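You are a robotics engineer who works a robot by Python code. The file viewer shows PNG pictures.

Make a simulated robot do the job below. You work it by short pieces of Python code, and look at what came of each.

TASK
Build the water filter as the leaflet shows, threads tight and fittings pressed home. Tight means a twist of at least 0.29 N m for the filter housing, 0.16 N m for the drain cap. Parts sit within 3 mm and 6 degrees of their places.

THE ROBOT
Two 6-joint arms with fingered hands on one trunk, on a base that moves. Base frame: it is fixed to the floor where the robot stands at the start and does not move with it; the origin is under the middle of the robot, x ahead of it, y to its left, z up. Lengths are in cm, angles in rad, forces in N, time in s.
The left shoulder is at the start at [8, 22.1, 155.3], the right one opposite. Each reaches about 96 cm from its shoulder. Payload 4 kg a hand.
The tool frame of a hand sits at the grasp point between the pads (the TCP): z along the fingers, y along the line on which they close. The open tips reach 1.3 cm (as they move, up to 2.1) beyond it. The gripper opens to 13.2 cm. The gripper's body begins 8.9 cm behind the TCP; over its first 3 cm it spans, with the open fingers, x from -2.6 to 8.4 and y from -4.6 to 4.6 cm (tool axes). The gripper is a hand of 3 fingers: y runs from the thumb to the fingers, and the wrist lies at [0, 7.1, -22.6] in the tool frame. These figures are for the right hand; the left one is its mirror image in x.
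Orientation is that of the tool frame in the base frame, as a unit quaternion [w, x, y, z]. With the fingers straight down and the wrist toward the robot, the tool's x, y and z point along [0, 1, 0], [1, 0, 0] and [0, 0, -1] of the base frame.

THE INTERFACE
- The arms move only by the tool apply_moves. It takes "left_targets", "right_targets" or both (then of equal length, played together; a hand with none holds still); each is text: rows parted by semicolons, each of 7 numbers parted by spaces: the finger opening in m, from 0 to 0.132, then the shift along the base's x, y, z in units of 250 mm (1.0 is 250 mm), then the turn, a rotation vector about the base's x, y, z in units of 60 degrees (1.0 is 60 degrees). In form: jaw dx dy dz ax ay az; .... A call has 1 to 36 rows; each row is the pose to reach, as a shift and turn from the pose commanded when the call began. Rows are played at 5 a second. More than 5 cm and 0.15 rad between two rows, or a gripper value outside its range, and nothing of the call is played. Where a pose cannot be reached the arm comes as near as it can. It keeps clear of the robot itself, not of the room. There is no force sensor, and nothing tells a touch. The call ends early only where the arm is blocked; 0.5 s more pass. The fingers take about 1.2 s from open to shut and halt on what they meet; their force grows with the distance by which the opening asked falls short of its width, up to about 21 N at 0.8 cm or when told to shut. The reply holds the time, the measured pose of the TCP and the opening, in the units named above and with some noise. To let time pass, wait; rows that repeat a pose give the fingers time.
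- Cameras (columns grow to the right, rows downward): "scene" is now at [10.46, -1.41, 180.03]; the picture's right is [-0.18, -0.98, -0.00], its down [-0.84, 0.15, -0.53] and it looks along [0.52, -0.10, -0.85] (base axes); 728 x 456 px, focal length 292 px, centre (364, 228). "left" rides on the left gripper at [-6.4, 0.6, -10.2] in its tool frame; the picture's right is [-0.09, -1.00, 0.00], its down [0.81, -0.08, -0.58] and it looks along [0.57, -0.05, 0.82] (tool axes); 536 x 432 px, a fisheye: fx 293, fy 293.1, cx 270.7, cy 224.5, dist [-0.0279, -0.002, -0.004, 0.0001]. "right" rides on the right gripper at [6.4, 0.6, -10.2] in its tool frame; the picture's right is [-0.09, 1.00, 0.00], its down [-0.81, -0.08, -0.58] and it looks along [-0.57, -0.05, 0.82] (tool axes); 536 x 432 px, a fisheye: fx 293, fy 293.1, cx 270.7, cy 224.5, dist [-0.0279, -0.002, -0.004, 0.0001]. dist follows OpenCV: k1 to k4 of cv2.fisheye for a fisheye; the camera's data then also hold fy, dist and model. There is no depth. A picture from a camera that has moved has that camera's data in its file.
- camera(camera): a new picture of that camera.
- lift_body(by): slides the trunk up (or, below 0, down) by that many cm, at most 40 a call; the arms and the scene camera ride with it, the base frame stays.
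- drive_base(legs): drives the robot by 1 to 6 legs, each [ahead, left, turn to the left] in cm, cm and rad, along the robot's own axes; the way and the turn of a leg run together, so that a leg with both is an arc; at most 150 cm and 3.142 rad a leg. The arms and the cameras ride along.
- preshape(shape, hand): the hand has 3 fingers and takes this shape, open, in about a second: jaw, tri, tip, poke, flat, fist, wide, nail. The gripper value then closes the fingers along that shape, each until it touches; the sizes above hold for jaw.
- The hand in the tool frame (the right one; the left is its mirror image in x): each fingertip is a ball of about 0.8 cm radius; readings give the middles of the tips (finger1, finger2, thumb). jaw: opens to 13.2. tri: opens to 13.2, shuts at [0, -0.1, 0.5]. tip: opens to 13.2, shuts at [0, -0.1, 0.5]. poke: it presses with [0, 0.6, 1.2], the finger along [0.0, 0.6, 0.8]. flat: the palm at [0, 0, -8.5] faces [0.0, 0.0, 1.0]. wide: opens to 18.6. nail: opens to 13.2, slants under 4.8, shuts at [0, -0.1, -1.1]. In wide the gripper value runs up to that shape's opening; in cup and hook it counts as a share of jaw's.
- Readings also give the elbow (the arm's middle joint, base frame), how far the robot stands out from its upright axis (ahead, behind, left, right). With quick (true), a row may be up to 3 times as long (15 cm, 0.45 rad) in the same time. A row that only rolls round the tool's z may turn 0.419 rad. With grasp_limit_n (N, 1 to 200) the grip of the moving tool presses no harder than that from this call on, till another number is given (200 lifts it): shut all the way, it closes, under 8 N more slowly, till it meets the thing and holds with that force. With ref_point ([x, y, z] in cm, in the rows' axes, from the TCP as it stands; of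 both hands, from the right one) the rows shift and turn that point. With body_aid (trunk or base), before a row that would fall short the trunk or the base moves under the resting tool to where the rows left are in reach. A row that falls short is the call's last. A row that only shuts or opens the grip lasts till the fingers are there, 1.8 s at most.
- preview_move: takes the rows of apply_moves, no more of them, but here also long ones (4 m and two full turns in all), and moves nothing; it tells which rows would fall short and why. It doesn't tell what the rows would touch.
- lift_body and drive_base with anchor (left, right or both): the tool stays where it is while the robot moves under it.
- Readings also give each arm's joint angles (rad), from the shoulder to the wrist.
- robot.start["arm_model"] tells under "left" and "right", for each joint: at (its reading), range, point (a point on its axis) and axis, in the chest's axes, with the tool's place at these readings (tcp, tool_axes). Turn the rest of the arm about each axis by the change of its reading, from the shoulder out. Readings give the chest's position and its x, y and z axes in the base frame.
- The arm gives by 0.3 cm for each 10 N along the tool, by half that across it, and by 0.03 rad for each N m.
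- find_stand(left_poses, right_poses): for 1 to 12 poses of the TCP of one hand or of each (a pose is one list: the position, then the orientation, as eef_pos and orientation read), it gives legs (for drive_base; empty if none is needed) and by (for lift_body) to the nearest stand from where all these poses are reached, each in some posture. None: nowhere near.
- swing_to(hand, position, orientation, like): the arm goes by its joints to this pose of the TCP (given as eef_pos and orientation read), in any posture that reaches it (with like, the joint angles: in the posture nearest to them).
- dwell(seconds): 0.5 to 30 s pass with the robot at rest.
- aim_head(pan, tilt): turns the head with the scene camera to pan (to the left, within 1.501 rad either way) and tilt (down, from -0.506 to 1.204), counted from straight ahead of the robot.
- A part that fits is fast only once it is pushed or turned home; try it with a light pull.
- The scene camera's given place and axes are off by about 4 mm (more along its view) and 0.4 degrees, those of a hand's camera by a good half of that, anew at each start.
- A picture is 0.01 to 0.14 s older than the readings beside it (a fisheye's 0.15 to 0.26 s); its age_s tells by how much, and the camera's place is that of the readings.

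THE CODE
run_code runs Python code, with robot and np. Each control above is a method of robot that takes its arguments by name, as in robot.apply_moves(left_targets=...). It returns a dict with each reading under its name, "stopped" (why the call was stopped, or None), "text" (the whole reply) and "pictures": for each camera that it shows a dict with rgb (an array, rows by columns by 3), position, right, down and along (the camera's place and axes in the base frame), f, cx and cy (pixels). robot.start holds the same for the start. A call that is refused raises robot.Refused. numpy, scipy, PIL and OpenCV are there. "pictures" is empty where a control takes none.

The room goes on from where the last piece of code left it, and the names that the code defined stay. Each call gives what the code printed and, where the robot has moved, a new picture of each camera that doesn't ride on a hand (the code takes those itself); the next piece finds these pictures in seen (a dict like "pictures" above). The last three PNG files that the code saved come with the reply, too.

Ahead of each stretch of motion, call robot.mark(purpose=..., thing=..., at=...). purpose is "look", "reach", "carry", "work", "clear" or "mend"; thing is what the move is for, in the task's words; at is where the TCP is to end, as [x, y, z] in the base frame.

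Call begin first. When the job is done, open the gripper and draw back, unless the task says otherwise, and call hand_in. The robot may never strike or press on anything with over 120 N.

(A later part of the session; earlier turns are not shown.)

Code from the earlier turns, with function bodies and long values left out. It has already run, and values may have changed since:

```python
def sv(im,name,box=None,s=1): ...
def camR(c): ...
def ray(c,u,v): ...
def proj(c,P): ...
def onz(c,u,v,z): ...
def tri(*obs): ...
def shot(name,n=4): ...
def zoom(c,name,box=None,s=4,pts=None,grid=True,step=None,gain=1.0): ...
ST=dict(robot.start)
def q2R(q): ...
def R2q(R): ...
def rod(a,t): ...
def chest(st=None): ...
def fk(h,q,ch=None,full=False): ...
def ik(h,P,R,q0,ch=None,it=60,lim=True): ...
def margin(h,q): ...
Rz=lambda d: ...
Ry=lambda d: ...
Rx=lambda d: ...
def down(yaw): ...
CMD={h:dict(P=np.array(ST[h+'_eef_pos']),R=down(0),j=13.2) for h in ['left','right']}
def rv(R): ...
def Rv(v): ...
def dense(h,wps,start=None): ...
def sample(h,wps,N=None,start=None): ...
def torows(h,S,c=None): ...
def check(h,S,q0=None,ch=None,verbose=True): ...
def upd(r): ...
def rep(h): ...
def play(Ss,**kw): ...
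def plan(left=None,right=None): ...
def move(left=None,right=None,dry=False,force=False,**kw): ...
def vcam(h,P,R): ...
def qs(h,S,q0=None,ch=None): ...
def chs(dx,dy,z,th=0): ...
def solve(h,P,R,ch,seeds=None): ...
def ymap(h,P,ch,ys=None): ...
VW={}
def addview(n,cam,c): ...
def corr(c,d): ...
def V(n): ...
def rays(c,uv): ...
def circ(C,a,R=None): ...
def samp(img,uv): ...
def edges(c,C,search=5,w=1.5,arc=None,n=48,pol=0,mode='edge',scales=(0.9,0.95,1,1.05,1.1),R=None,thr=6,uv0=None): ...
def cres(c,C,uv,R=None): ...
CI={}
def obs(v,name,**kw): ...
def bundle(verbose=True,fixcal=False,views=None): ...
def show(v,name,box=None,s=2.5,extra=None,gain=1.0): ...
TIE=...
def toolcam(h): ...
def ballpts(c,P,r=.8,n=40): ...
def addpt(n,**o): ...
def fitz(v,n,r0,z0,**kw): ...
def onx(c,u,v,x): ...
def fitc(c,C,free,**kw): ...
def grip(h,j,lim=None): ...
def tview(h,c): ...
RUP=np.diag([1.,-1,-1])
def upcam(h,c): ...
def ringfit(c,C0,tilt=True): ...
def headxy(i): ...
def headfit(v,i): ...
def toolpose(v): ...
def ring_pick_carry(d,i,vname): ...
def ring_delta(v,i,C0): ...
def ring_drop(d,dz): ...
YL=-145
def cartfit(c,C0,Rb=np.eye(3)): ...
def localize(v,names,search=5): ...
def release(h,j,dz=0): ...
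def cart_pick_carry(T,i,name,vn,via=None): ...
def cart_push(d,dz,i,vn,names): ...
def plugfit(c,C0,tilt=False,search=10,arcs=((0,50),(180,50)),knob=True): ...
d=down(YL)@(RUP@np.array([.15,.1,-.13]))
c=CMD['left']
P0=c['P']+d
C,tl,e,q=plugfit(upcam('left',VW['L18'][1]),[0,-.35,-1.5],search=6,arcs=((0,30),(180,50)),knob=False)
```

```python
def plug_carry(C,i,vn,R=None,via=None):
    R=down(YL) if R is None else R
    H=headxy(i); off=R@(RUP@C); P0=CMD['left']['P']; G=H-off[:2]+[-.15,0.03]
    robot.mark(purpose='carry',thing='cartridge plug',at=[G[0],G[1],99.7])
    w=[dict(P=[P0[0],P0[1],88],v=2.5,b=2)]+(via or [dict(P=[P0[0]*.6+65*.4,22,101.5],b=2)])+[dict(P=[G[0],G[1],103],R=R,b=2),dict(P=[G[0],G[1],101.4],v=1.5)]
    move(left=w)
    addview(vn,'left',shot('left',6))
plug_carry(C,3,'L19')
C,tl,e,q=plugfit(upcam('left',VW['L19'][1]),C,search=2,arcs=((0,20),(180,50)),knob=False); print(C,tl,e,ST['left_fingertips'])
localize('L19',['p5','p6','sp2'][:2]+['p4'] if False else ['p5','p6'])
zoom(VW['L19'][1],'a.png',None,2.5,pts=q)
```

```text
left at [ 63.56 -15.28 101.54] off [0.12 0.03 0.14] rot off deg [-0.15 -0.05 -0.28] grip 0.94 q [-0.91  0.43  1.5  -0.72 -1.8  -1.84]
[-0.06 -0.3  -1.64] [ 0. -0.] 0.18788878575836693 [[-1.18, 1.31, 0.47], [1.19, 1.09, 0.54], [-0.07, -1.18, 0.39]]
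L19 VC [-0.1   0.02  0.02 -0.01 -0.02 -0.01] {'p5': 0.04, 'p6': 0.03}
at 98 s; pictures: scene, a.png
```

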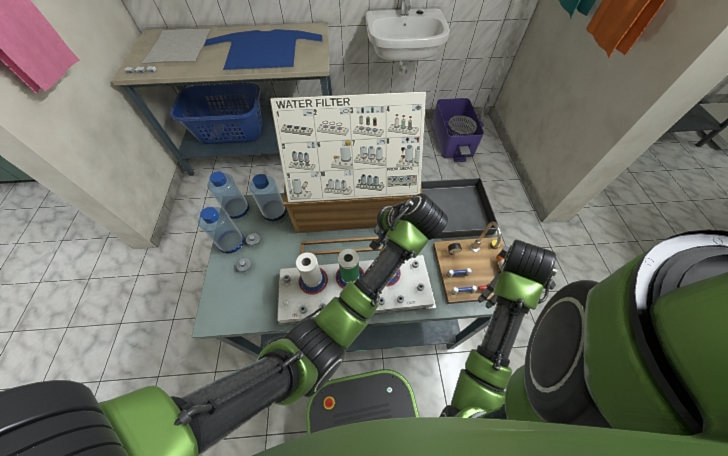

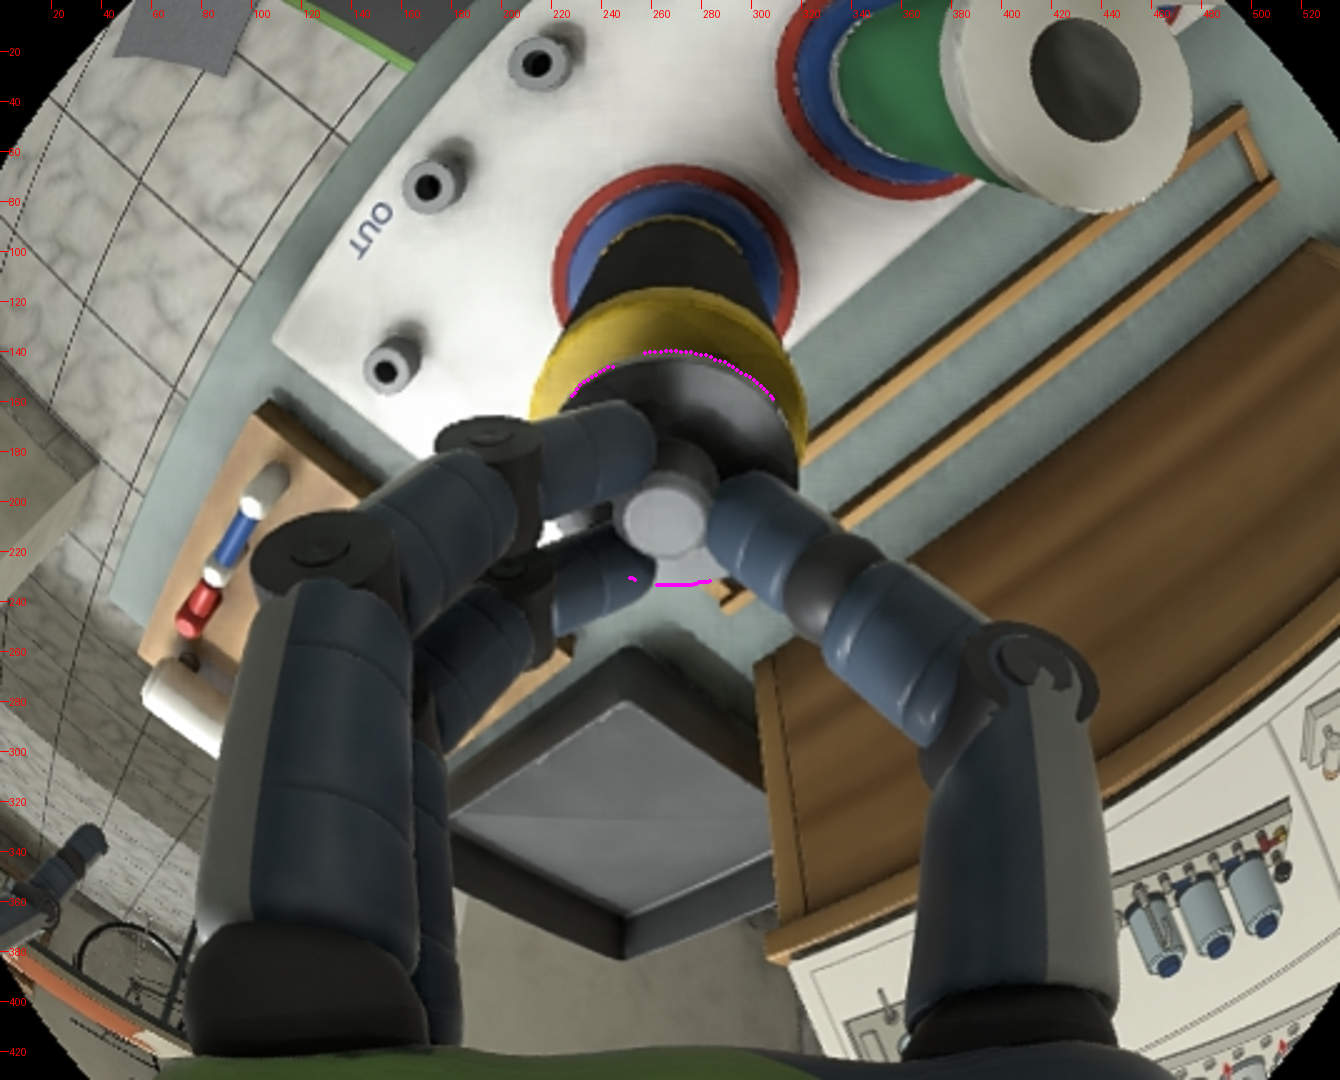

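```python
u=upcam('left',VW['L7'][1]); T7=cartfit(u,[-.03,-.23,1.64])[0]
fl=fitc(u,np.r_[T7[:2],T7[2]-.9,2.88],[2],search=3,scales=(1,),arc=(180,55),pol=-1); print(T7,fl); FH=T7[2]-fl[0][2]
def bore(v,i,zt=97.9):
    c=V(v); f=fitc(c,np.r_[headxy(i),zt-FH,2.88],[0,1],search=3,scales=(1,),arc=(180,75),w=1.5); return f
P,R=toolpose('L19'); W=P+R@(RUP@C); print('tool',P,CMD['left']['P'],'disc',W)
print('black',bore('L19',3)); print('green bore',fitc(V('L19'),np.r_[headxy(2),97.9,1.375],[0,1,2],search=6,scales=(1,),pol=1), headxy(2),headxy(3))
zoom(VW['L19'][1],'a.png',(190,90,350,250),7,gain=1.3)
```

```text
[ 0.02 -0.23  1.69] (array([ 0.02, -0.23,  0.38,  2.88]), 46, np.float64(0.45743734442337314))
tool [ 63.63 -15.26 101.57] [ 63.44 -15.31 101.4 ] disc [ 63.34 -15.38  99.92]
black (array([ 63.25, -15.4 ,  96.6 ,   2.88]), 42, np.float64(0.41894085596457237))
green bore (array([64.16, -3.54, 97.97,  1.38]), 48, np.float64(0.07750087740162832)) [64.24 -3.44] [ 63.3  -15.39]
at 98 s; pictures: a.png
```

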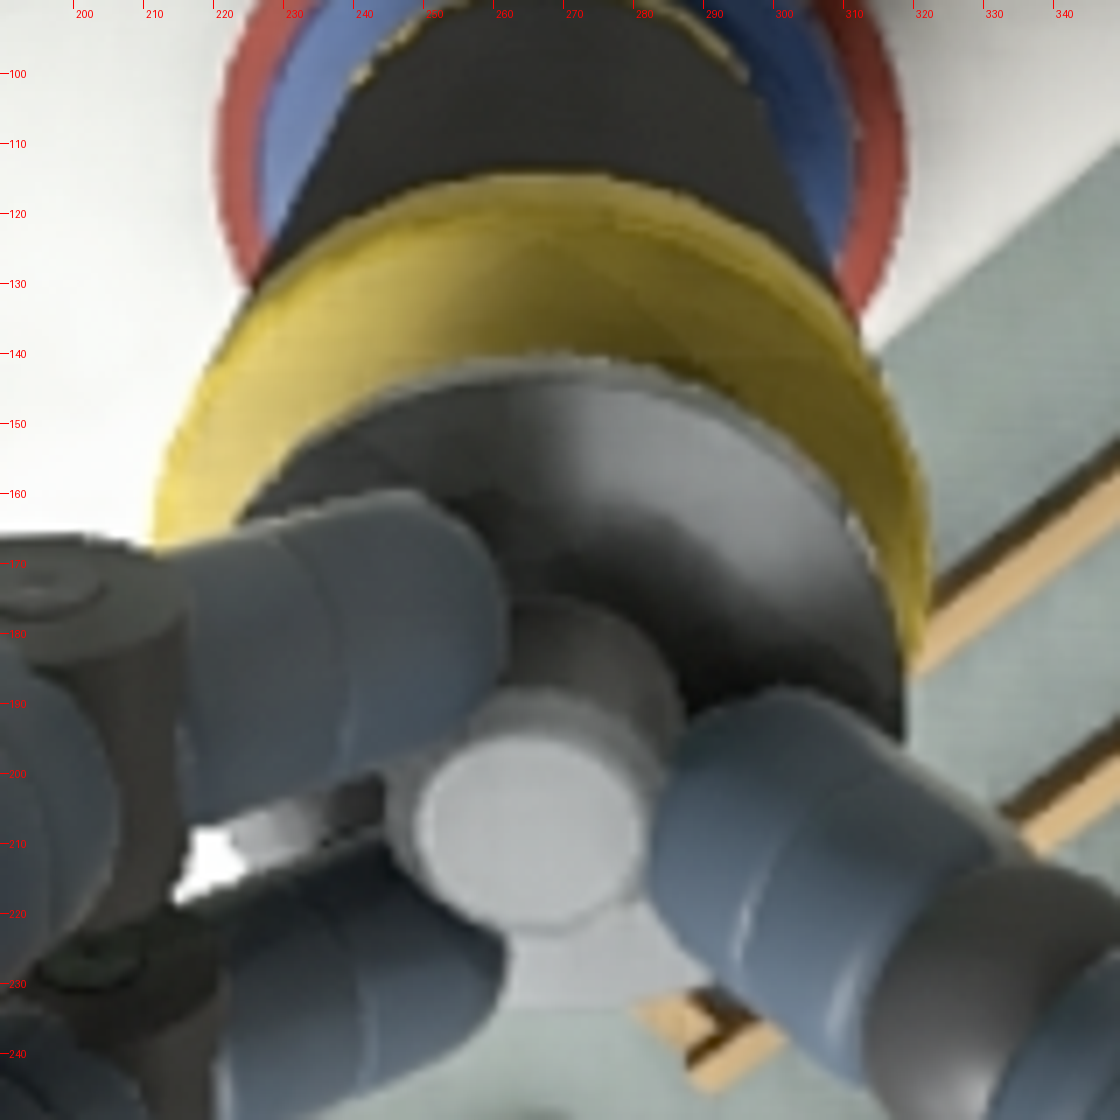

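```python
P0=CMD['left']['P']+np.array([-.17,0,0])
move(left=[dict(P=P0+[0,0,-.3],v=1,b=1),dict(P=P0+[0,0,-2.1],v=.7)])
addview('L20','left',shot('left',6)); print(ST['left_fingertips'])
C2,tl,e,q=plugfit(upcam('left',VW['L20'][1]),C,search=4,arcs=((0,20),(180,50)),knob=False); print(C2,tl,e)
localize('L20',['p5','p6']); P,R=toolpose('L20'); print('tool',P,CMD['left']['P'],'disc',P+R@(RUP@C2), bore('L20',3))
zoom(VW['L20'][1],'a.png',(180,100,360,280),6,gain=1.3,pts=q); addview('R17','right',shot('right',6)); zoom(VW['R17'][1],'b.png',(340,350,420,425),9)
```

```text
left at [ 63.53 -15.2   99.71] off [0.26 0.11 0.41] rot off deg [-0.42 -0.3  -0.18] grip 0.93 q [-0.91  0.41  1.46 -0.71 -1.76 -1.81]
[[-1.18, 1.31, 0.47], [1.19, 1.09, 0.54], [-0.07, -1.18, 0.39]]
[-0.34 -0.28 -0.75] [-0. -0.] 0.14231365535675386
L20 VC [-0.03 -0.02 -0.03  0.01 -0.01  0.  ] {'p5': 0.01, 'p6': 0.02}
tool [ 63.45 -15.32  99.67] [ 63.27 -15.31  99.3 ] disc [ 63.03 -15.21  98.92] (array([ 63.14, -15.43,  96.6 ,   2.88]), 38, np.float64(0.36090675515258214))
at 99 s; pictures: scene, a.png, b.png
```

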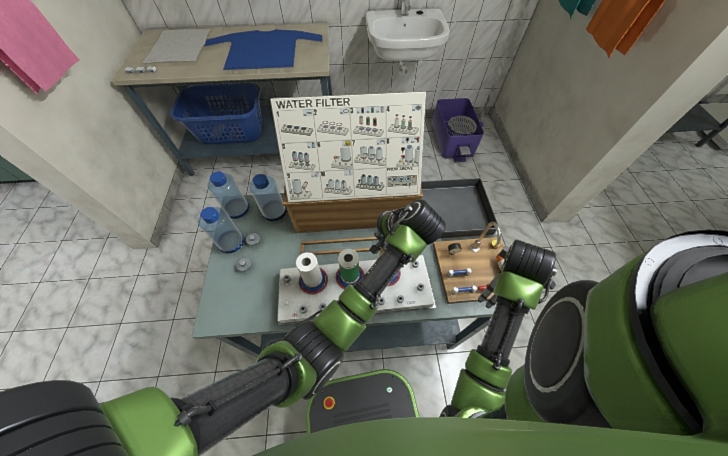

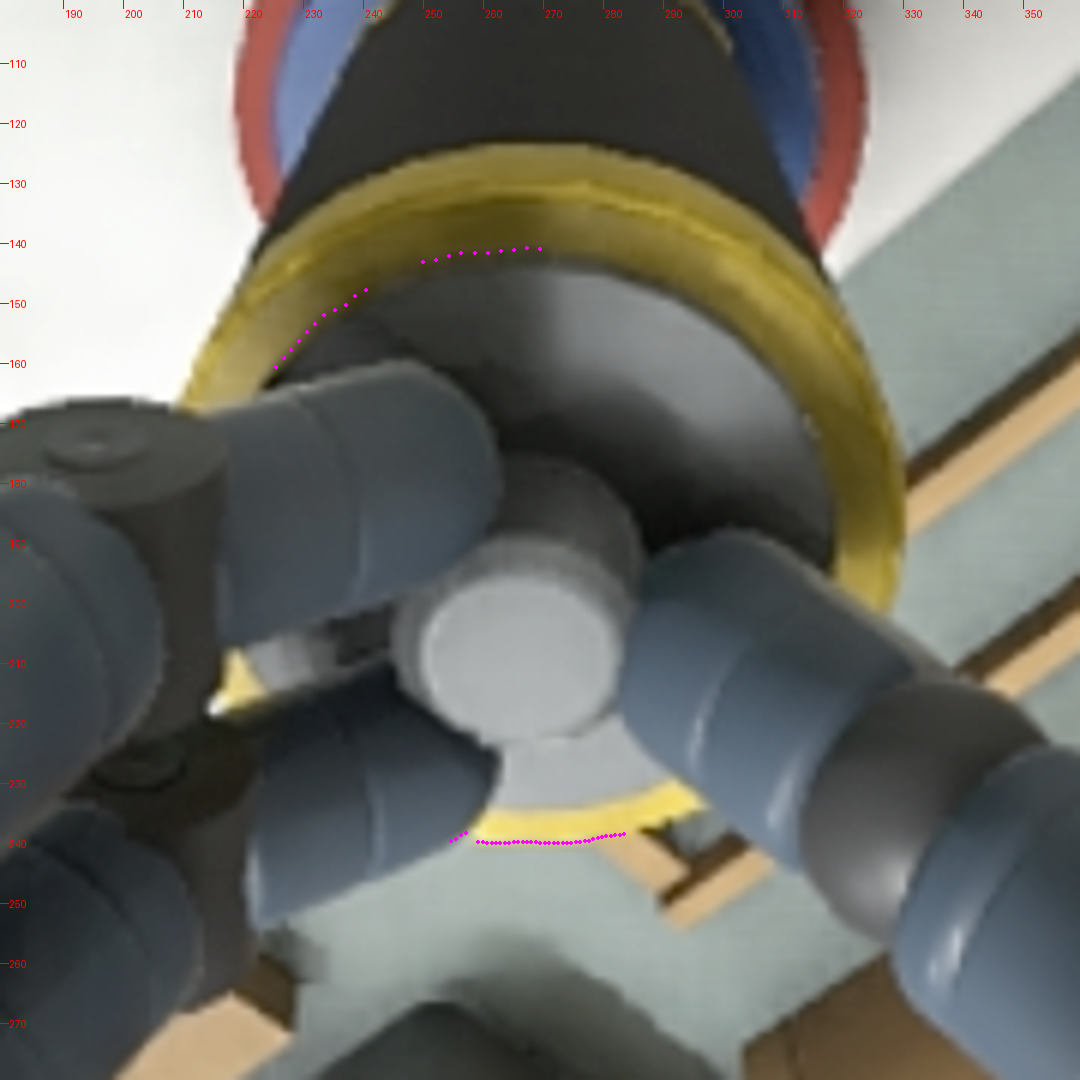

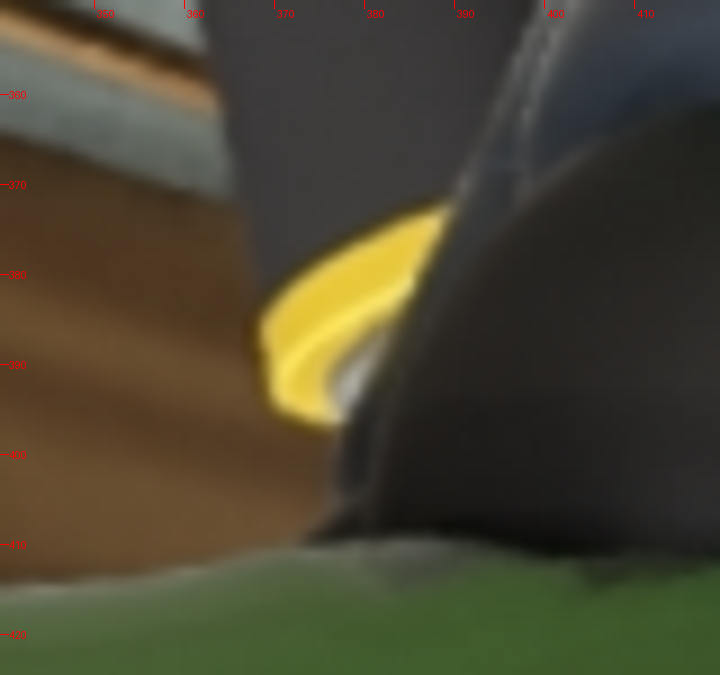

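```python
P0=CMD['left']['P']; d2=CI['d2']
robot.mark(purpose='clear',thing='cartridge plug',at=[P0[0],P0[1],103])
release('left',3.6,.5)
G=d2[:2]-(down(YL)@np.array([0,.3,0]))[:2]+[-.05,-.05]
robot.mark(purpose='reach',thing='cartridge plug',at=[G[0],G[1],83.3])
w=[dict(P=[P0[0],P0[1],103],v=3,b=1.5),dict(P=[71,20,102],b=2),dict(P=[G[0]-.5,G[1]-.3,92],b=2),dict(P=[G[0],G[1],85],v=2.5)]
move(left=w); print(ST['left_fingertips'])
addview('L21','left',shot('left',6))
C,tl,e,q=plugfit(upcam('left',VW['L21'][1]),[0,-.3,-3.3],search=6,arcs=((0,100),(180,60)),knob=False); print(C,tl,e)
addview('S4','scene',shot('scene',6))
zoom(VW['L21'][1],'a.png',None,2.5,pts=q); zoom(VW['S4'][1],'b.png',(280,235,420,310),7)
```

```text
left at [ 63.35 -15.37  99.75] off [ 0.08 -0.06 -0.05] rot off deg [-0.15 -0.05 -0.13] grip 3.54 q [-0.91  0.41  1.47 -0.71 -1.77 -1.81]
left at [76.51 32.13 84.92] off [ 0.01  0.09 -0.08] rot off deg [-0.26  0.   -0.13] grip 3.59 q [ 0.13  0.22  1.32 -0.37 -0.93 -2.54]
[[-1.2, 2.61, 0.51], [1.22, 2.56, 0.45], [-0.02, -2.73, 0.44]]
[ 0.06 -0.36 -3.54] [ 0. -0.] 0.18068877807463127
at 104 s; pictures: scene, a.png, b.png
```

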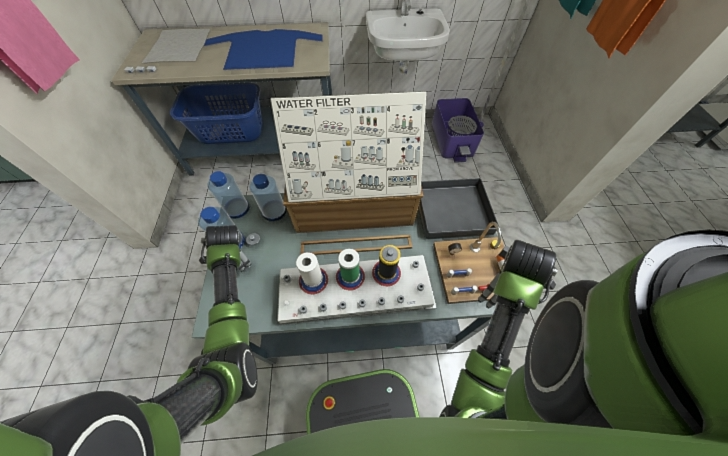

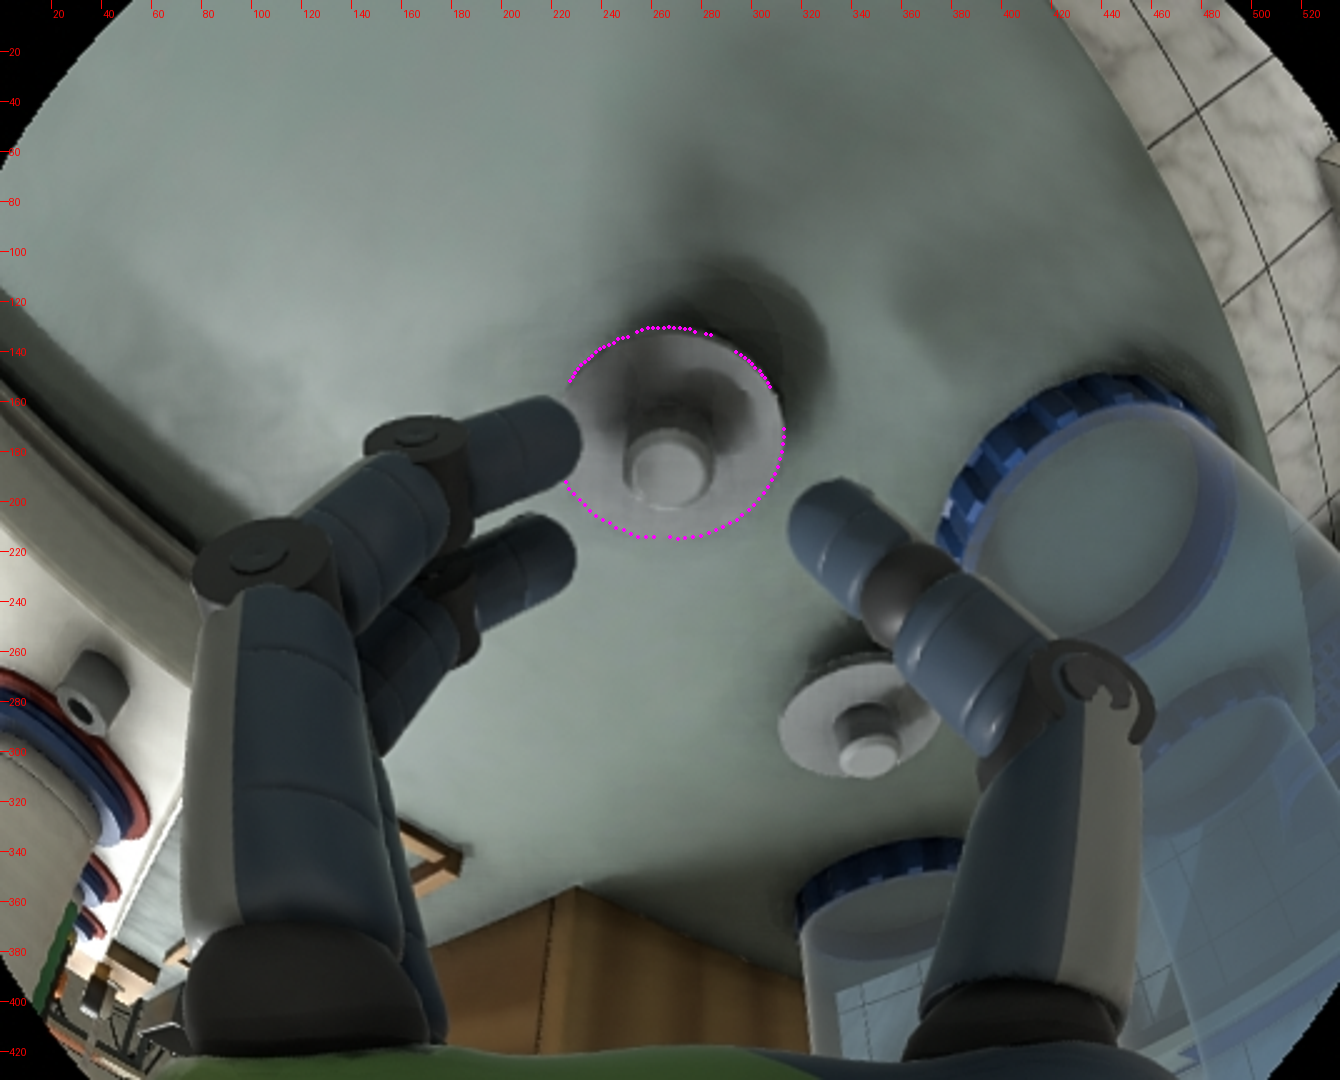

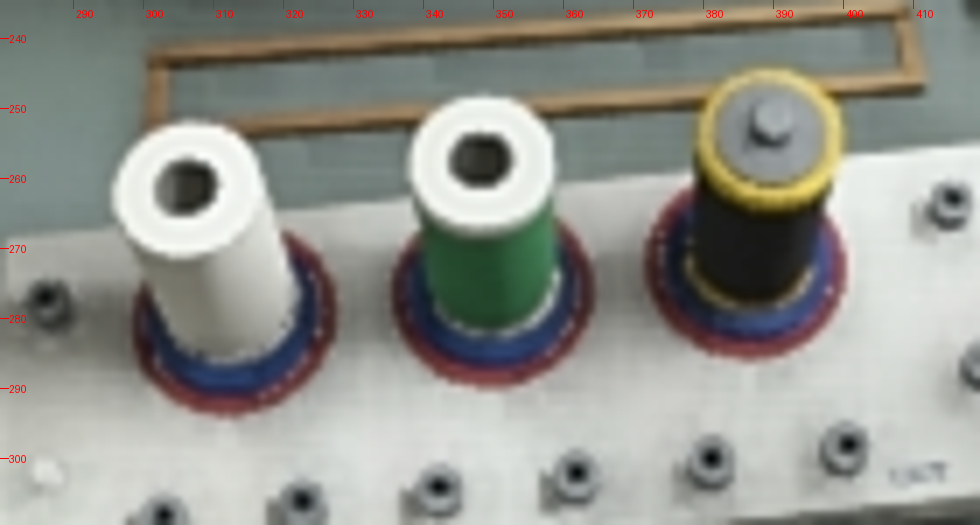

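```python
d=down(YL)@(RUP@np.array([0,-.05,-1.66]))
move(left=[dict(P=CMD['left']['P']+d,v=1.5)])
grip('left',0,7)
addview('L22','left',shot('left',6))
C,tl,e,q=plugfit(upcam('left',VW['L22'][1]),[-.08,-.3,-1.55],search=4,arcs=((0,20),(180,50)),knob=False); print(C,tl,e)
zoom(VW['L22'][1],'b.png',(180,120,360,280),5,pts=q,gain=1.3)
if ST['left_grip_width']<1.2 and ST['left_grip_width']>.7:
    H0=headxy(2).copy()
    plug_carry(C+[0.05,0.0,0],2,'L23',via=[dict(P=[72,23,101.5],b=2)])
    C,tl,e,q=plugfit(upcam('left',VW['L23'][1]),C,search=2,arcs=((0,20),(180,50)),knob=False); print(C,tl,e,ST['left_fingertips'])
    localize('L23',['p3','p4','p5']); P,R=toolpose('L23'); print('tool',P,CMD['left']['P'],'disc',P+R@(RUP@C), bore('L23',2))
    zoom(VW['L23'][1],'a.png',(180,80,360,260),6,pts=q)
```

```text
left at [76.53 32.13 83.29] off [ 0.07  0.12 -0.05] rot off deg [-0.26  0.   -0.13] grip 3.59 q [ 0.13  0.22  1.26 -0.38 -0.89 -2.52]
left at [76.53 32.14 83.26] off [ 0.07  0.13 -0.08] rot off deg [-0.26  0.   -0.13] grip 1.01 q [ 0.13  0.22  1.26 -0.38 -0.88 -2.51]
tips [[-1.21, 1.14, 0.44], [1.17, 1.4, 0.43], [0.02, -1.21, 0.29]]
[ 0.34 -0.3  -2.46] [0. 0.] 0.22381464414947239
left at [ 64.26  -2.81 101.31] off [ 0.15  0.11 -0.09] rot off deg [-0.15 -0.05 -0.13] grip 0.79 q [-0.72  0.21  1.82 -0.69 -1.76 -2.04]
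[ 0.38 -0.25 -2.54] [0. 0.] 0.21193322907444165 [[-1.22, 1.11, 0.47], [1.25, 1.31, 0.5], [0.02, -1.29, 0.43]]
L23 VC [ 0.04 -0.03 -0.08  0.01 -0.    0.01] {'p3': 0.01, 'p4': 0.02, 'p5': 0.03}
tool [ 64.31  -2.84 101.46] [ 64.11  -2.92 101.4 ] disc [64.32 -3.29 98.91] (array([64.2 , -3.48, 96.6 ,  2.88]), 42, np.float64(0.31195408748540465))
at 110 s; pictures: scene, b.png, a.png
```

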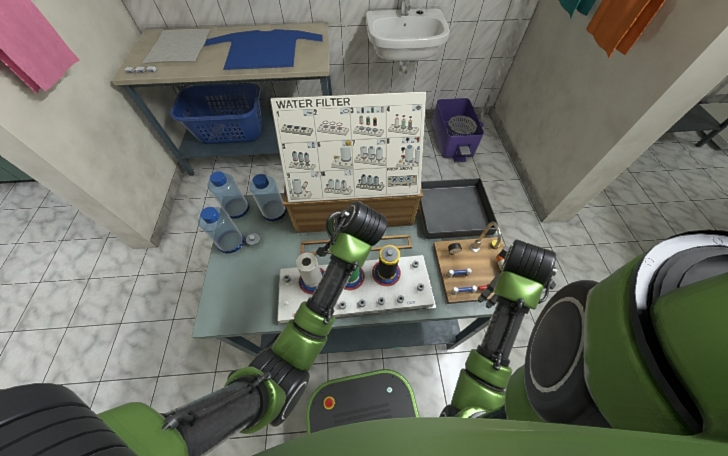

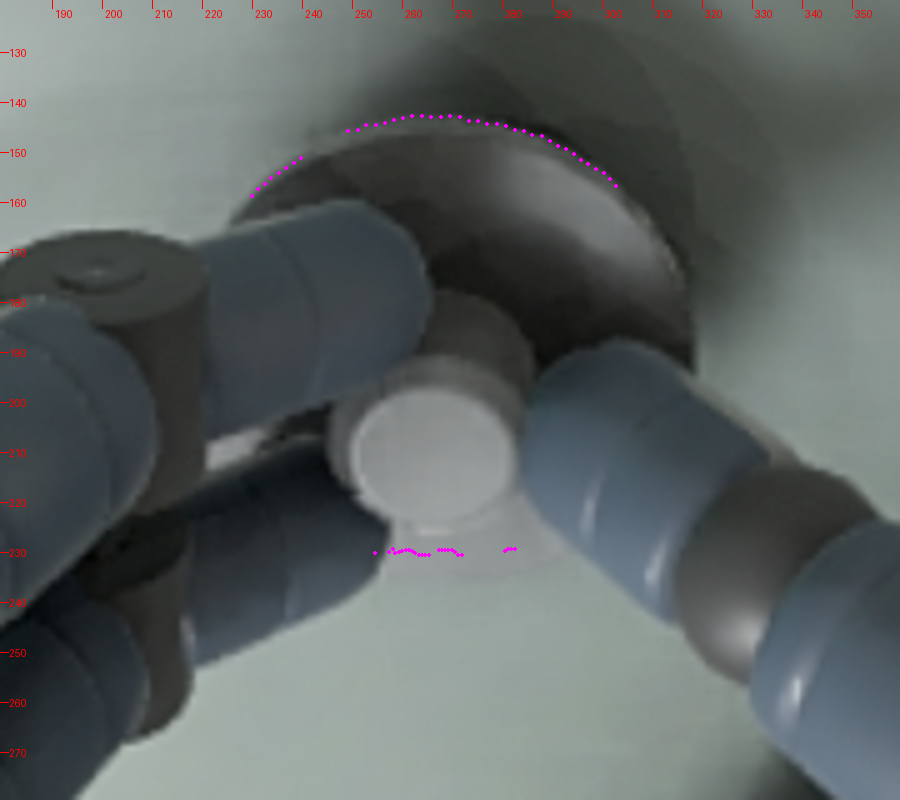

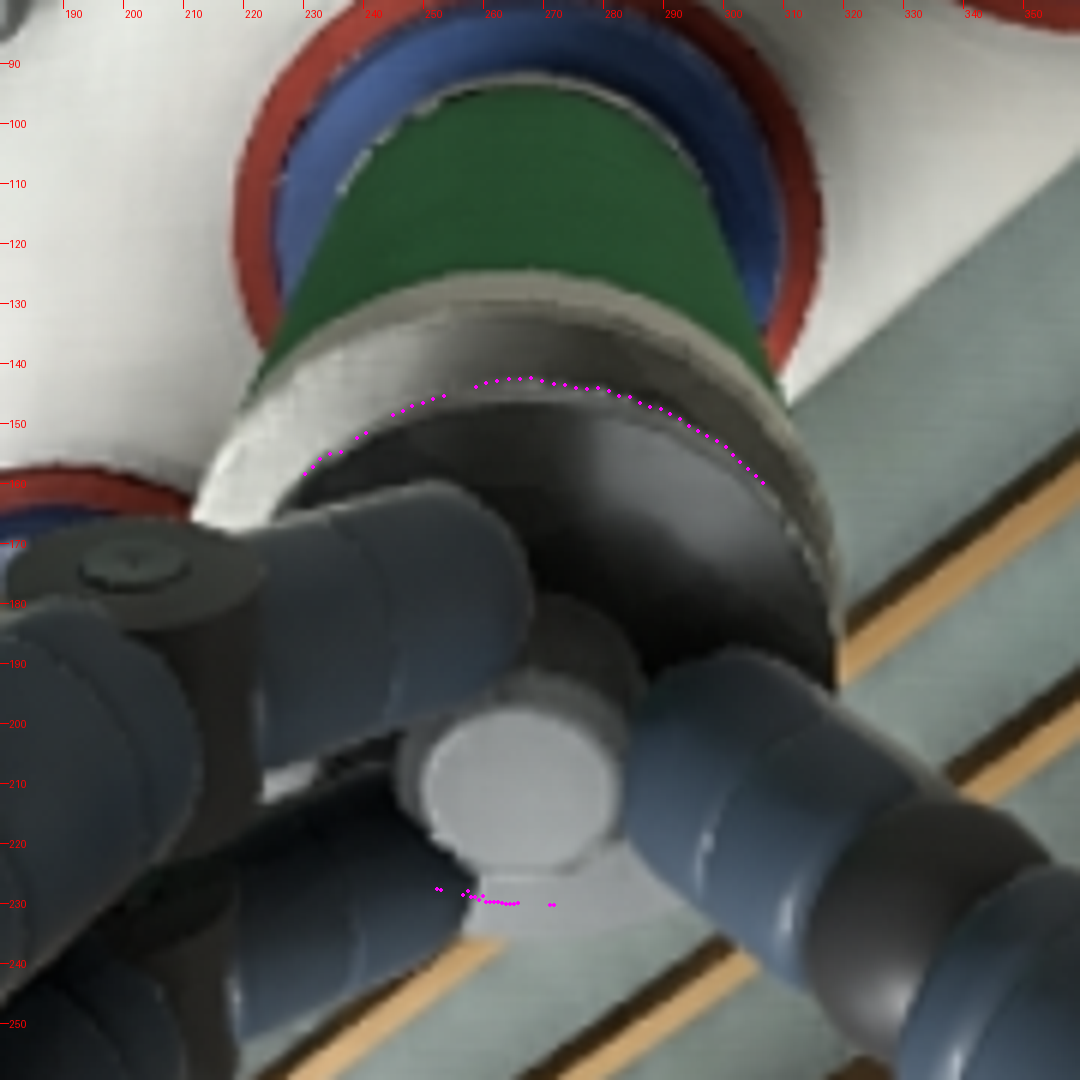

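```python
u=upcam('left',VW['L23'][1])
Cn,_,e=fitc(u,np.r_[0,-.27,-1.95,2.4],[0,1],search=2,scales=(1,),arc=(180,50),thr=2); print(Cn,e, onz(u,270,236,-1.55))
Kn,_,e=fitc(u,np.r_[0,-.3,-.15,.7],[0,1],search=4,scales=(1,),thr=2,pol=-1); print(Kn,e)
u0=upcam('left',VW['L17'][1]); print('ref',fitc(u0,np.r_[.18,-.21,-2.1,2.4],[0,1],search=2,scales=(1,),arc=(180,50),thr=2)[0],fitc(u0,np.r_[.18,-.21,-.3,.7],[0,1],search=4,scales=(1,),thr=2,pol=-1)[0])
S=Cn[:2]+(Cn[:2]-Kn[:2])*.5
W=P+R@(RUP@np.r_[S,-3.1]); Bo=bore('L23',2)[0]; print(W,Bo)
d=Bo[:2]-W[:2]; print(d)
```

```text
[ 0.06 -0.29 -1.95  2.4 ] 0.158361942671703 [ 2.4   0.02 -1.55]
[ 0.09 -0.36 -0.15  0.7 ] 0.23305092715356696
ref [ 0.16 -0.16 -2.1   2.4 ] [ 0.24 -0.16 -0.3   0.7 ]
[64.13 -3.01 98.36] [64.2  -3.48 96.6   2.88]
[ 0.07 -0.46]
at 110 s; pictures: none, as the robot has not moved
```

```python
P0=CMD['left']['P']+np.r_[d,0]
move(left=[dict(P=P0+[0,0,-.1],v=.6,b=1),dict(P=P0+[0,0,-2.0],v=.7)])
addview('L24','left',shot('left',6)); print(ST['left_fingertips'])
localize('L24',['p3','p4','p5']); P,R=toolpose('L24'); print('tool',P,CMD['left']['P'])
zoom(VW['L24'][1],'a.png',(180,100,360,280),6,gain=1.3)
# housings: knob tops from all views
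for n,xy in dict(hA=(102.5,35.4),hB=(98.85,21.2),hC=(88,37)).items(): CI[n]=np.r_[xy,98.6,2.25]
for v in['L1','L2','L3','L4']:
    obs(v,'hC',search=4,scales=(.95,1,1.05),arc=(0,100),w=1.2); obs(v,'hA',search=4,scales=(.95,1,1.05),arc=(0,100),w=1.2)
obs('R1','hB',search=3,scales=(1,),arc=(30,70),w=1.2)
for v in['S0','S2','S3']:
    for n in['hA','hB']+(['hC'] if v!='S0' else []): obs(v,n,search=2,scales=(1,),arc=(0,100),w=1)
TIE['h']=(['hA','hB','hC'],[2,3]); bundle(verbose=['hA','hB','hC','d3'])
for v in ['L12','L9','L1','L21']: print(v,fitc(V(v),np.r_[CI['hC'][:2],80.15,4.75],[0,1],search=4,scales=(1,),w=2,arc=(180,60)))
```

```text
left at [64.3  -3.35 99.7 ] off [0.12 0.03 0.3 ] rot off deg [-0.41 -0.3  -0.28] grip 0.8 q [-0.72  0.2   1.77 -0.68 -1.73 -2.  ]
[[-1.22, 1.11, 0.47], [1.25, 1.31, 0.5], [0.02, -1.29, 0.43]]
L24 VC [-0.01 -0.04  0.09 -0.   -0.01  0.02] {'p3': 0.08, 'p4': 0.05, 'p5': 0.03}
tool [64.3  -3.34 99.73] [64.18 -3.38 99.4 ]
cost 320.7 it 6
left [-0.16 -0.1  -0.2   0.16  0.15 -0.03] sd [0.04 0.08 0.11 0.06 0.06 0.06]
right [-0.09 -0.08 -0.37  0.17  0.11  0.08] sd [0.06 0.09 0.11 0.07 0.07 0.06]
scene [ 0.14  0.19 -0.69 -0.06 -0.05  0.1 ] sd [0.32 0.32 0.27 0.2  0.19 0.18]
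d3     [86.02 28.89 81.68  2.4 ] sd [0.06 0.05 0.14] L12:0.09 L6:0.08 L5:0.09 L1:0.15 L13:0.15
hA     [102.17  35.69  98.87   2.38] sd [0.16 0.06 0.15] L1:0.11 L2:0.10 L3:0.07 L4:0.09 S0:0.10 S2:0.13 S3:0.11
hB     [98.25 21.32 98.87  2.38] sd [0.13 0.08 0.15] R1:0.09 S0:0.13 S2:0.11 S3:0.08
hC     [87.2  37.15 98.87  2.38] sd [0.12 0.05 0.15] L1:0.07 L2:0.08 L3:0.07 L4:0.07 S2:0.11 S3:0.15
L12 (array([87.15, 37.15, 80.15,  4.75]), 41, np.float64(0.31334729544014867))
L9 (array([87.07, 37.17, 80.15,  4.75]), 47, np.float64(0.3143418047583084))
L1 (array([88.15, 37.18, 80.15,  4.75]), 48, np.float64(0.20201779161325387))
L21 (array([87.07, 37.14, 80.15,  4.75]), 38, np.float64(0.33409666376711494))
at 112 s; pictures: scene, a.png
```

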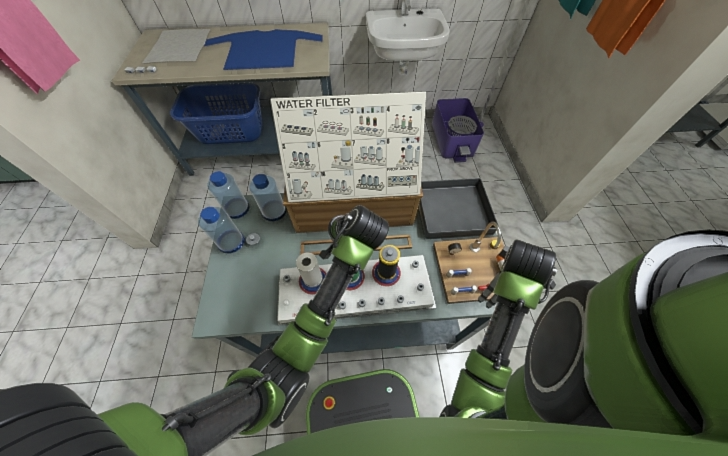

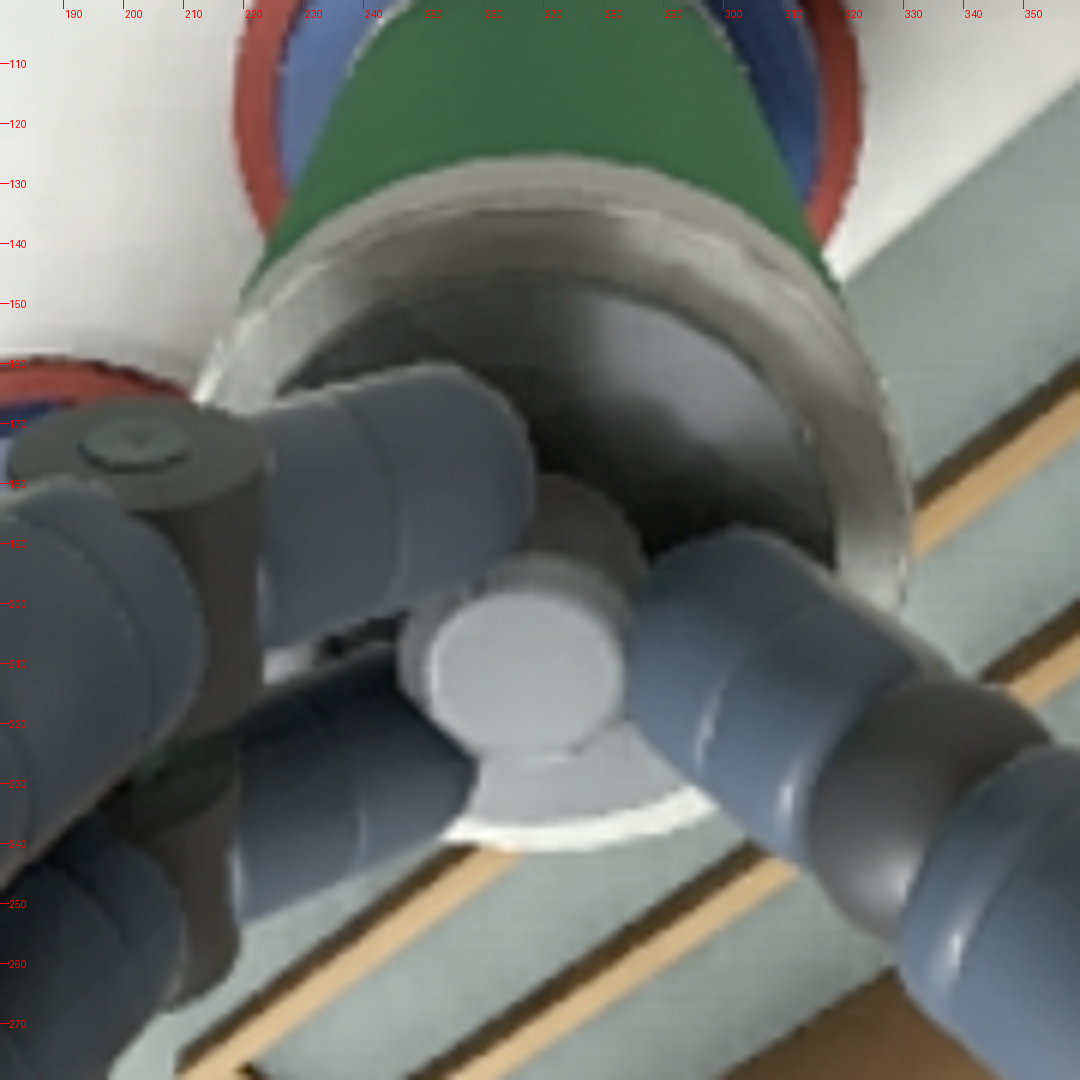

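```python
tl_=toolcam('left')
print('thumb knuckle',onx(tl_,436,270,-1.1),onx(tl_,462,285,-1.1),'finger',onx(tl_,104,223,-2.2),onx(tl_,77,230,-2.2),'distal',onx(tl_,166,175,-2.05))
print('thumb base',onx(tl_,410,400,-1.0),onx(tl_,455,410,0),'finger base',onx(tl_,125,380,-2.2),onx(tl_,72,390,-1.2))
def handpts(h,j):
    """spheres (x,y,z,r) in the tool frame"""
    s=1 if h=='right' else -1; S=[]
    yt=j/2+.83; yk=np.interp(j,[0,1,3.6,5.1,8.6,10.4,13.2],[4.3,4.5,5.1,5.5,6.0,6.1,5.8]); yd=np.interp(j,[0,3.6,10.4,13.2],[2.7,4.0,6.4,6.9])
    for x,sg,rr in[(1.2,1,0),(-1.2,1,0),(0,-1,.12)]:
        ch=[np.array([x,sg*yt,.5,.8+rr]),np.array([x,sg*yd,-1.6,1.0+rr]),np.array([x,sg*yk,-4.8,1.2+rr]),np.array([x,sg*3.3,-9.3,1.3+rr])]
        for a,b in zip(ch[:-1],ch[1:]):
            for t in np.linspace(0,1,5): S.append(a+(b-a)*t)
    for z in(-10,-11.2,-12.4):
        for x in(-1.3,0,1.3):
            for y in np.linspace(-3.1,3.1,5): S.append([x,y,z,1.6])
    for x in(3.5,5,6.6): S.append([s*x,.6,-10.6,1.9])
    for t in np.linspace(0,1,5): S.append([0,-.2+7.3*t,-14.5-8.1*t,4.2+1.8*t])
    return np.array(S,float)
def cyl(Pw,xy,r,z0,z1):
    dr=np.hypot(Pw[:,0]-xy[0],Pw[:,1]-xy[1])-r; dz=np.maximum(Pw[:,2]-z1,z0-Pw[:,2])
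    return np.where((dr>0)&(dz>0),np.hypot(dr,dz),np.maximum(dr,dz))
def housing_d(Pw,xy,z0): return np.minimum.reduce([cyl(Pw,xy,4.8,z0,z0+1.8),cyl(Pw,xy,4.45,z0,z0+15),cyl(Pw,xy,3.6,z0,z0+16.2),cyl(Pw,xy,2.4,z0,z0+18.75)])
def box_d(Pw,c,ang,half):
    q=np.abs((Pw-np.array(c))@Rz(ang))-np.array(half); return np.linalg.norm(np.maximum(q,0),axis=1)+np.minimum(q.max(1),0)
def crate_d(Pw): return np.minimum(box_d(Pw,[84.2+11,-8.3-1.2,89.6],-6.2,[11.2,22.2,9.5]),box_d((Pw-[92,-9.6,112])@Rz(-6.2)@Ry(30),[0,0,0],0,[.5,21.3,15.2]))
def clear(h,P,R,j,obs_):
    S=handpts(h,j); Pw=np.array(P)+S[:,:3]@R.T; d=np.array([f(Pw)-S[:,3] for f in obs_]); k=np.unravel_index(d.argmin(),d.shape); return d.min(),k[0],S[k[1]]
OBS=[lambda p,n=n:housing_d(p,CI[n][:2],80.15) for n in['hC','hB','hA']]+[crate_d]
d3=CI['d3']
for tilt in(0,6,9,12,15):
    best=[]
    for yaw in range(-180,-95,5):
        for ld in range(200,320,10):
            R=rod(np.array([-np.sin(np.radians(ld)),np.cos(np.radians(ld)),0]),np.radians(tilt))@down(yaw)
            P=np.r_[d3[:2],82.75]-R@np.array([0,.3,.5]); c=clear('left',P,R,3.0,OBS); best.append((round(c[0],2),yaw,ld,c[1],c[2]))
    best.sort(key=lambda b:-b[0]); print(tilt,best[0])
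```

```text
thumb knuckle [-1.1  -5.17 -4.31] [-1.1  -5.98 -5.03] finger [-2.2   4.9  -4.57] [-2.2   5.61 -4.99] distal [-2.05  4.09 -1.25]
thumb base [-1.   -2.76 -8.47] [ 0.   -4.75 -8.77] finger base [-2.2   2.7  -8.67] [-1.2   4.25 -8.89]
0 (np.float64(-0.74), -145, 200, np.int64(0), array([ -1.3,  -3.1, -10. ,   1.6]))
6 (np.float64(0.36), -145, 270, np.int64(0), array([ -6.6,   0.6, -10.6,   1.9]))
9 (np.float64(0.88), -145, 260, np.int64(0), array([ -1.3,  -3.1, -10. ,   1.6]))
12 (np.float64(1.25), -150, 240, np.int64(0), array([ -6.6,   0.6, -10.6,   1.9]))
15 (np.float64(1.58), -150, 250, np.int64(0), array([ 0.  , -3.78, -1.6 ,  1.12]))
at 112 s; pictures: none, as the robot has not moved
```

```python
ld=258; RL3=rod(np.array([-np.sin(np.radians(ld)),np.cos(np.radians(ld)),0]),np.radians(8.7))@down(-146)
PG=np.r_[d3[:2]+[-.05,-.07],82.9]-RL3@np.array([0,.3,.5]); ax=-RL3[:,2]
P0=CMD['left']['P']
robot.mark(purpose='clear',thing='cartridge plug',at=[P0[0],P0[1],103])
release('left',3.2,.4)
robot.mark(purpose='reach',thing='cartridge plug',at=list(PG))
w=[dict(P=[P0[0],P0[1],103],v=3,b=1.5),dict(P=[74,17,102],b=2),dict(P=PG+ax*8+[-1.5,-1.5,0],R=RL3,j=2.3,b=2),dict(P=PG+ax*2+[0,-.2,0],v=2)]
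Ss=plan(left=w); check('left',Ss['left']); print([round(float(clear('left',P,R,j,OBS)[0]),1) for P,R,j in Ss['left']], clear('left',PG,RL3,2.3,OBS))
play(Ss); print(ST['left_fingertips'])
addview('L25','left',shot('left',6))
C,tl,e,q=plugfit(V('L25'),d3[:3],search=6,arcs=((0,100),(180,60)),knob=False); print(C,tl,e,toolpose('L25')[0],CMD['left']['P'])
zoom(VW['L25'][1],'a.png',None,2.5,pts=q)
```

```text
left at [64.3  -3.43 99.88] off [ 0.12 -0.05  0.08] rot off deg [-0.26  0.   -0.18] grip 3.24 q [-0.73  0.21  1.77 -0.68 -1.73 -2.01]
left 16 rows; margin 0.22 err 0.0001 max dq 0.16 elbow z min 112 q [-0.02  0.52  0.84 -0.71 -0.83 -2.22]
[16.5, 16.6, 15.4, 14.1, 12.8, 11.5, 10.4, 9.5, 9.2, 8.0, 5.2, 3.4, 2.6, 2.1, 1.7, 1.5] (np.float64(0.9120732655276709), np.int64(0), array([ -1.3,  -3.1, -10. ,   1.6]))
left at [86.28 28.45 85.44] off [0.14 0.03 0.04] rot off deg [-0.19  0.12 -0.11] grip 2.35 q [-0.01  0.5   0.88 -0.69 -0.84 -2.24]
[[-1.17, 2.04, 0.54], [1.24, 1.88, 0.51], [0.02, -2.02, 0.34]]
[86.15 28.89 81.63] [0. 0.] 0.17252089394764702 [86.34 28.54 85.45] [86.14 28.42 85.4 ]
at 117 s; pictures: scene, a.png
```

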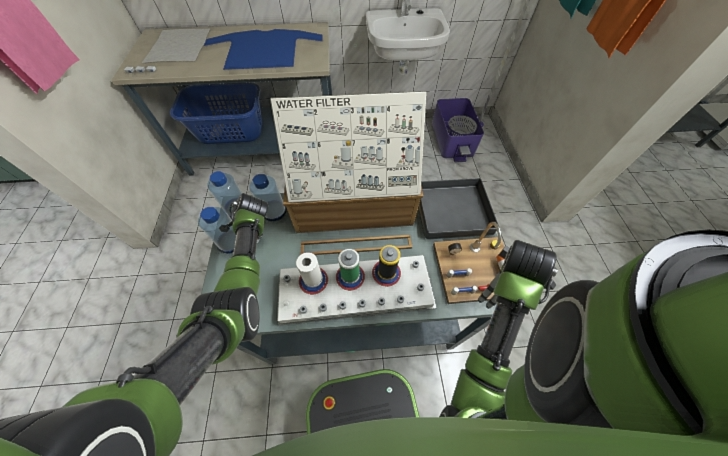

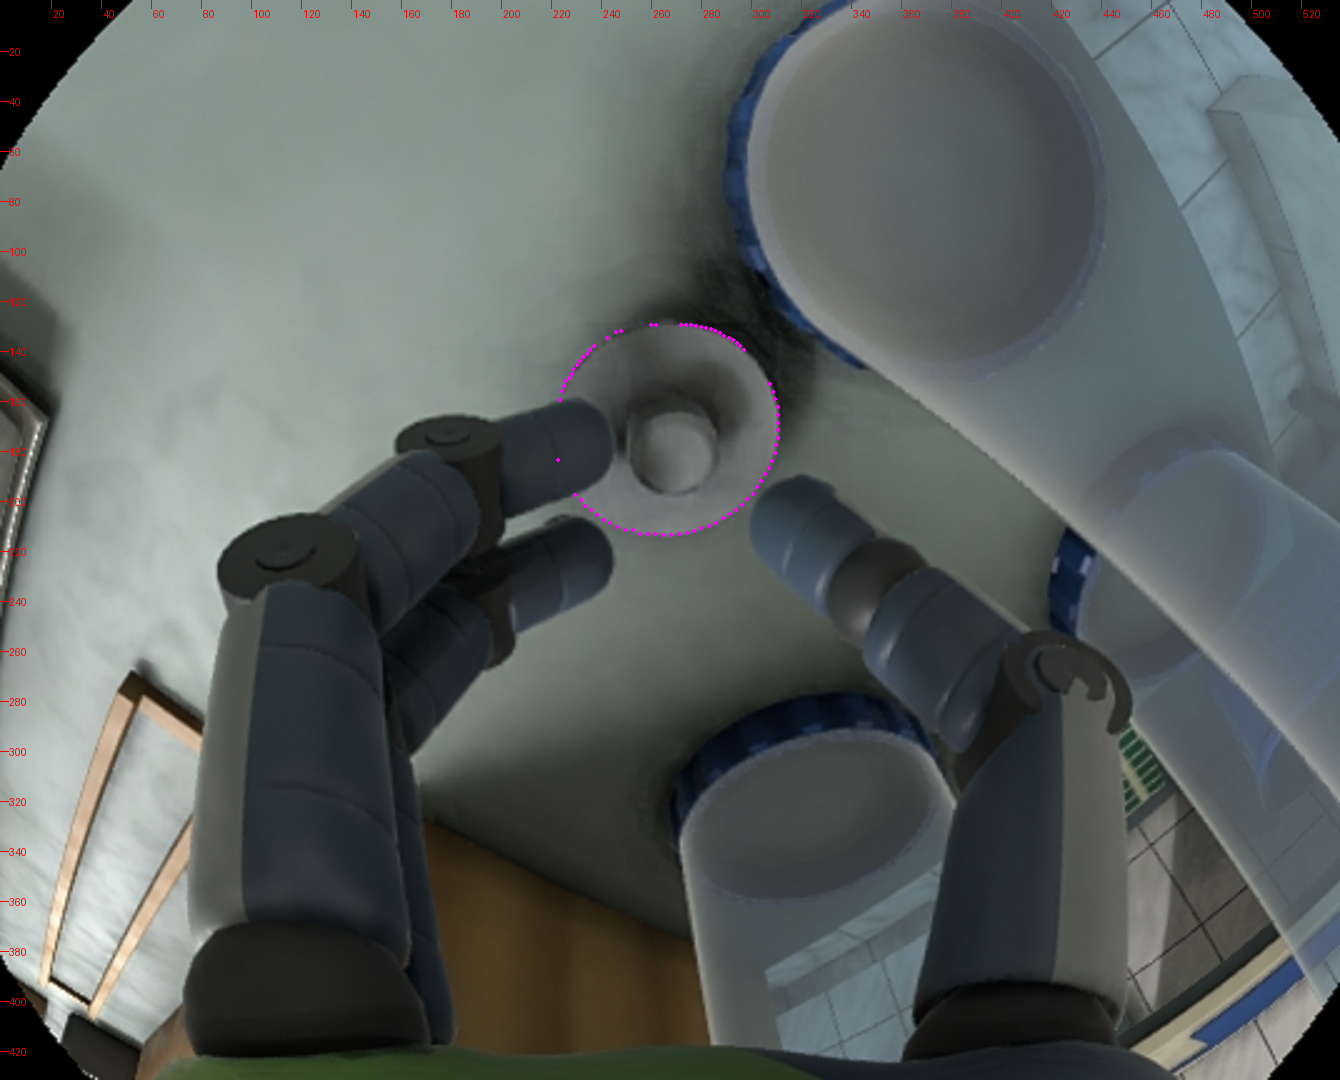

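```python
PG2=np.r_[np.array([86.13,28.89])-[.2,.12],82.9]-RL3@np.array([0,.3,.5])
move(left=[dict(P=PG2,v=1.2)])
grip('left',0,7)
addview('L26','left',shot('left',6))
c=V('L26'); print(fitc(c,np.r_[86.1,28.9,81.28,2.4],[0,1],search=4,scales=(1,),arc=(180,50),thr=2),fitc(c,np.r_[86.1,28.9,83.08,.7],[0,1],search=6,scales=(1,),thr=2,pol=-1),toolpose('L26')[0])
zoom(VW['L26'][1],'a.png',(180,110,360,280),6,gain=1.3)
```

```text
left at [86.28 28.94 83.32] off [ 0.12  0.08 -0.11] rot off deg [-0.19  0.12 -0.11] grip 2.35 q [-0.01  0.53  0.76 -0.74 -0.77 -2.18]
left at [86.24 28.97 83.28] off [ 0.08  0.11 -0.15] rot off deg [-0.19  0.11  0.05] grip 0.86 q [-0.01  0.53  0.76 -0.74 -0.77 -2.17]
tips [[-1.17, 0.68, 0.53], [1.21, 1.42, 0.51], [-0.03, -1.46, 0.43]]
(array([86.15, 28.7 , 81.28,  2.4 ]), 27, np.float64(0.5096034504092888)) (array([86.36, 28.71, 83.08,  0.7 ]), 19, np.float64(0.8761025403230926)) [86.3  28.91 83.51]
at 119 s; pictures: scene, a.png
```

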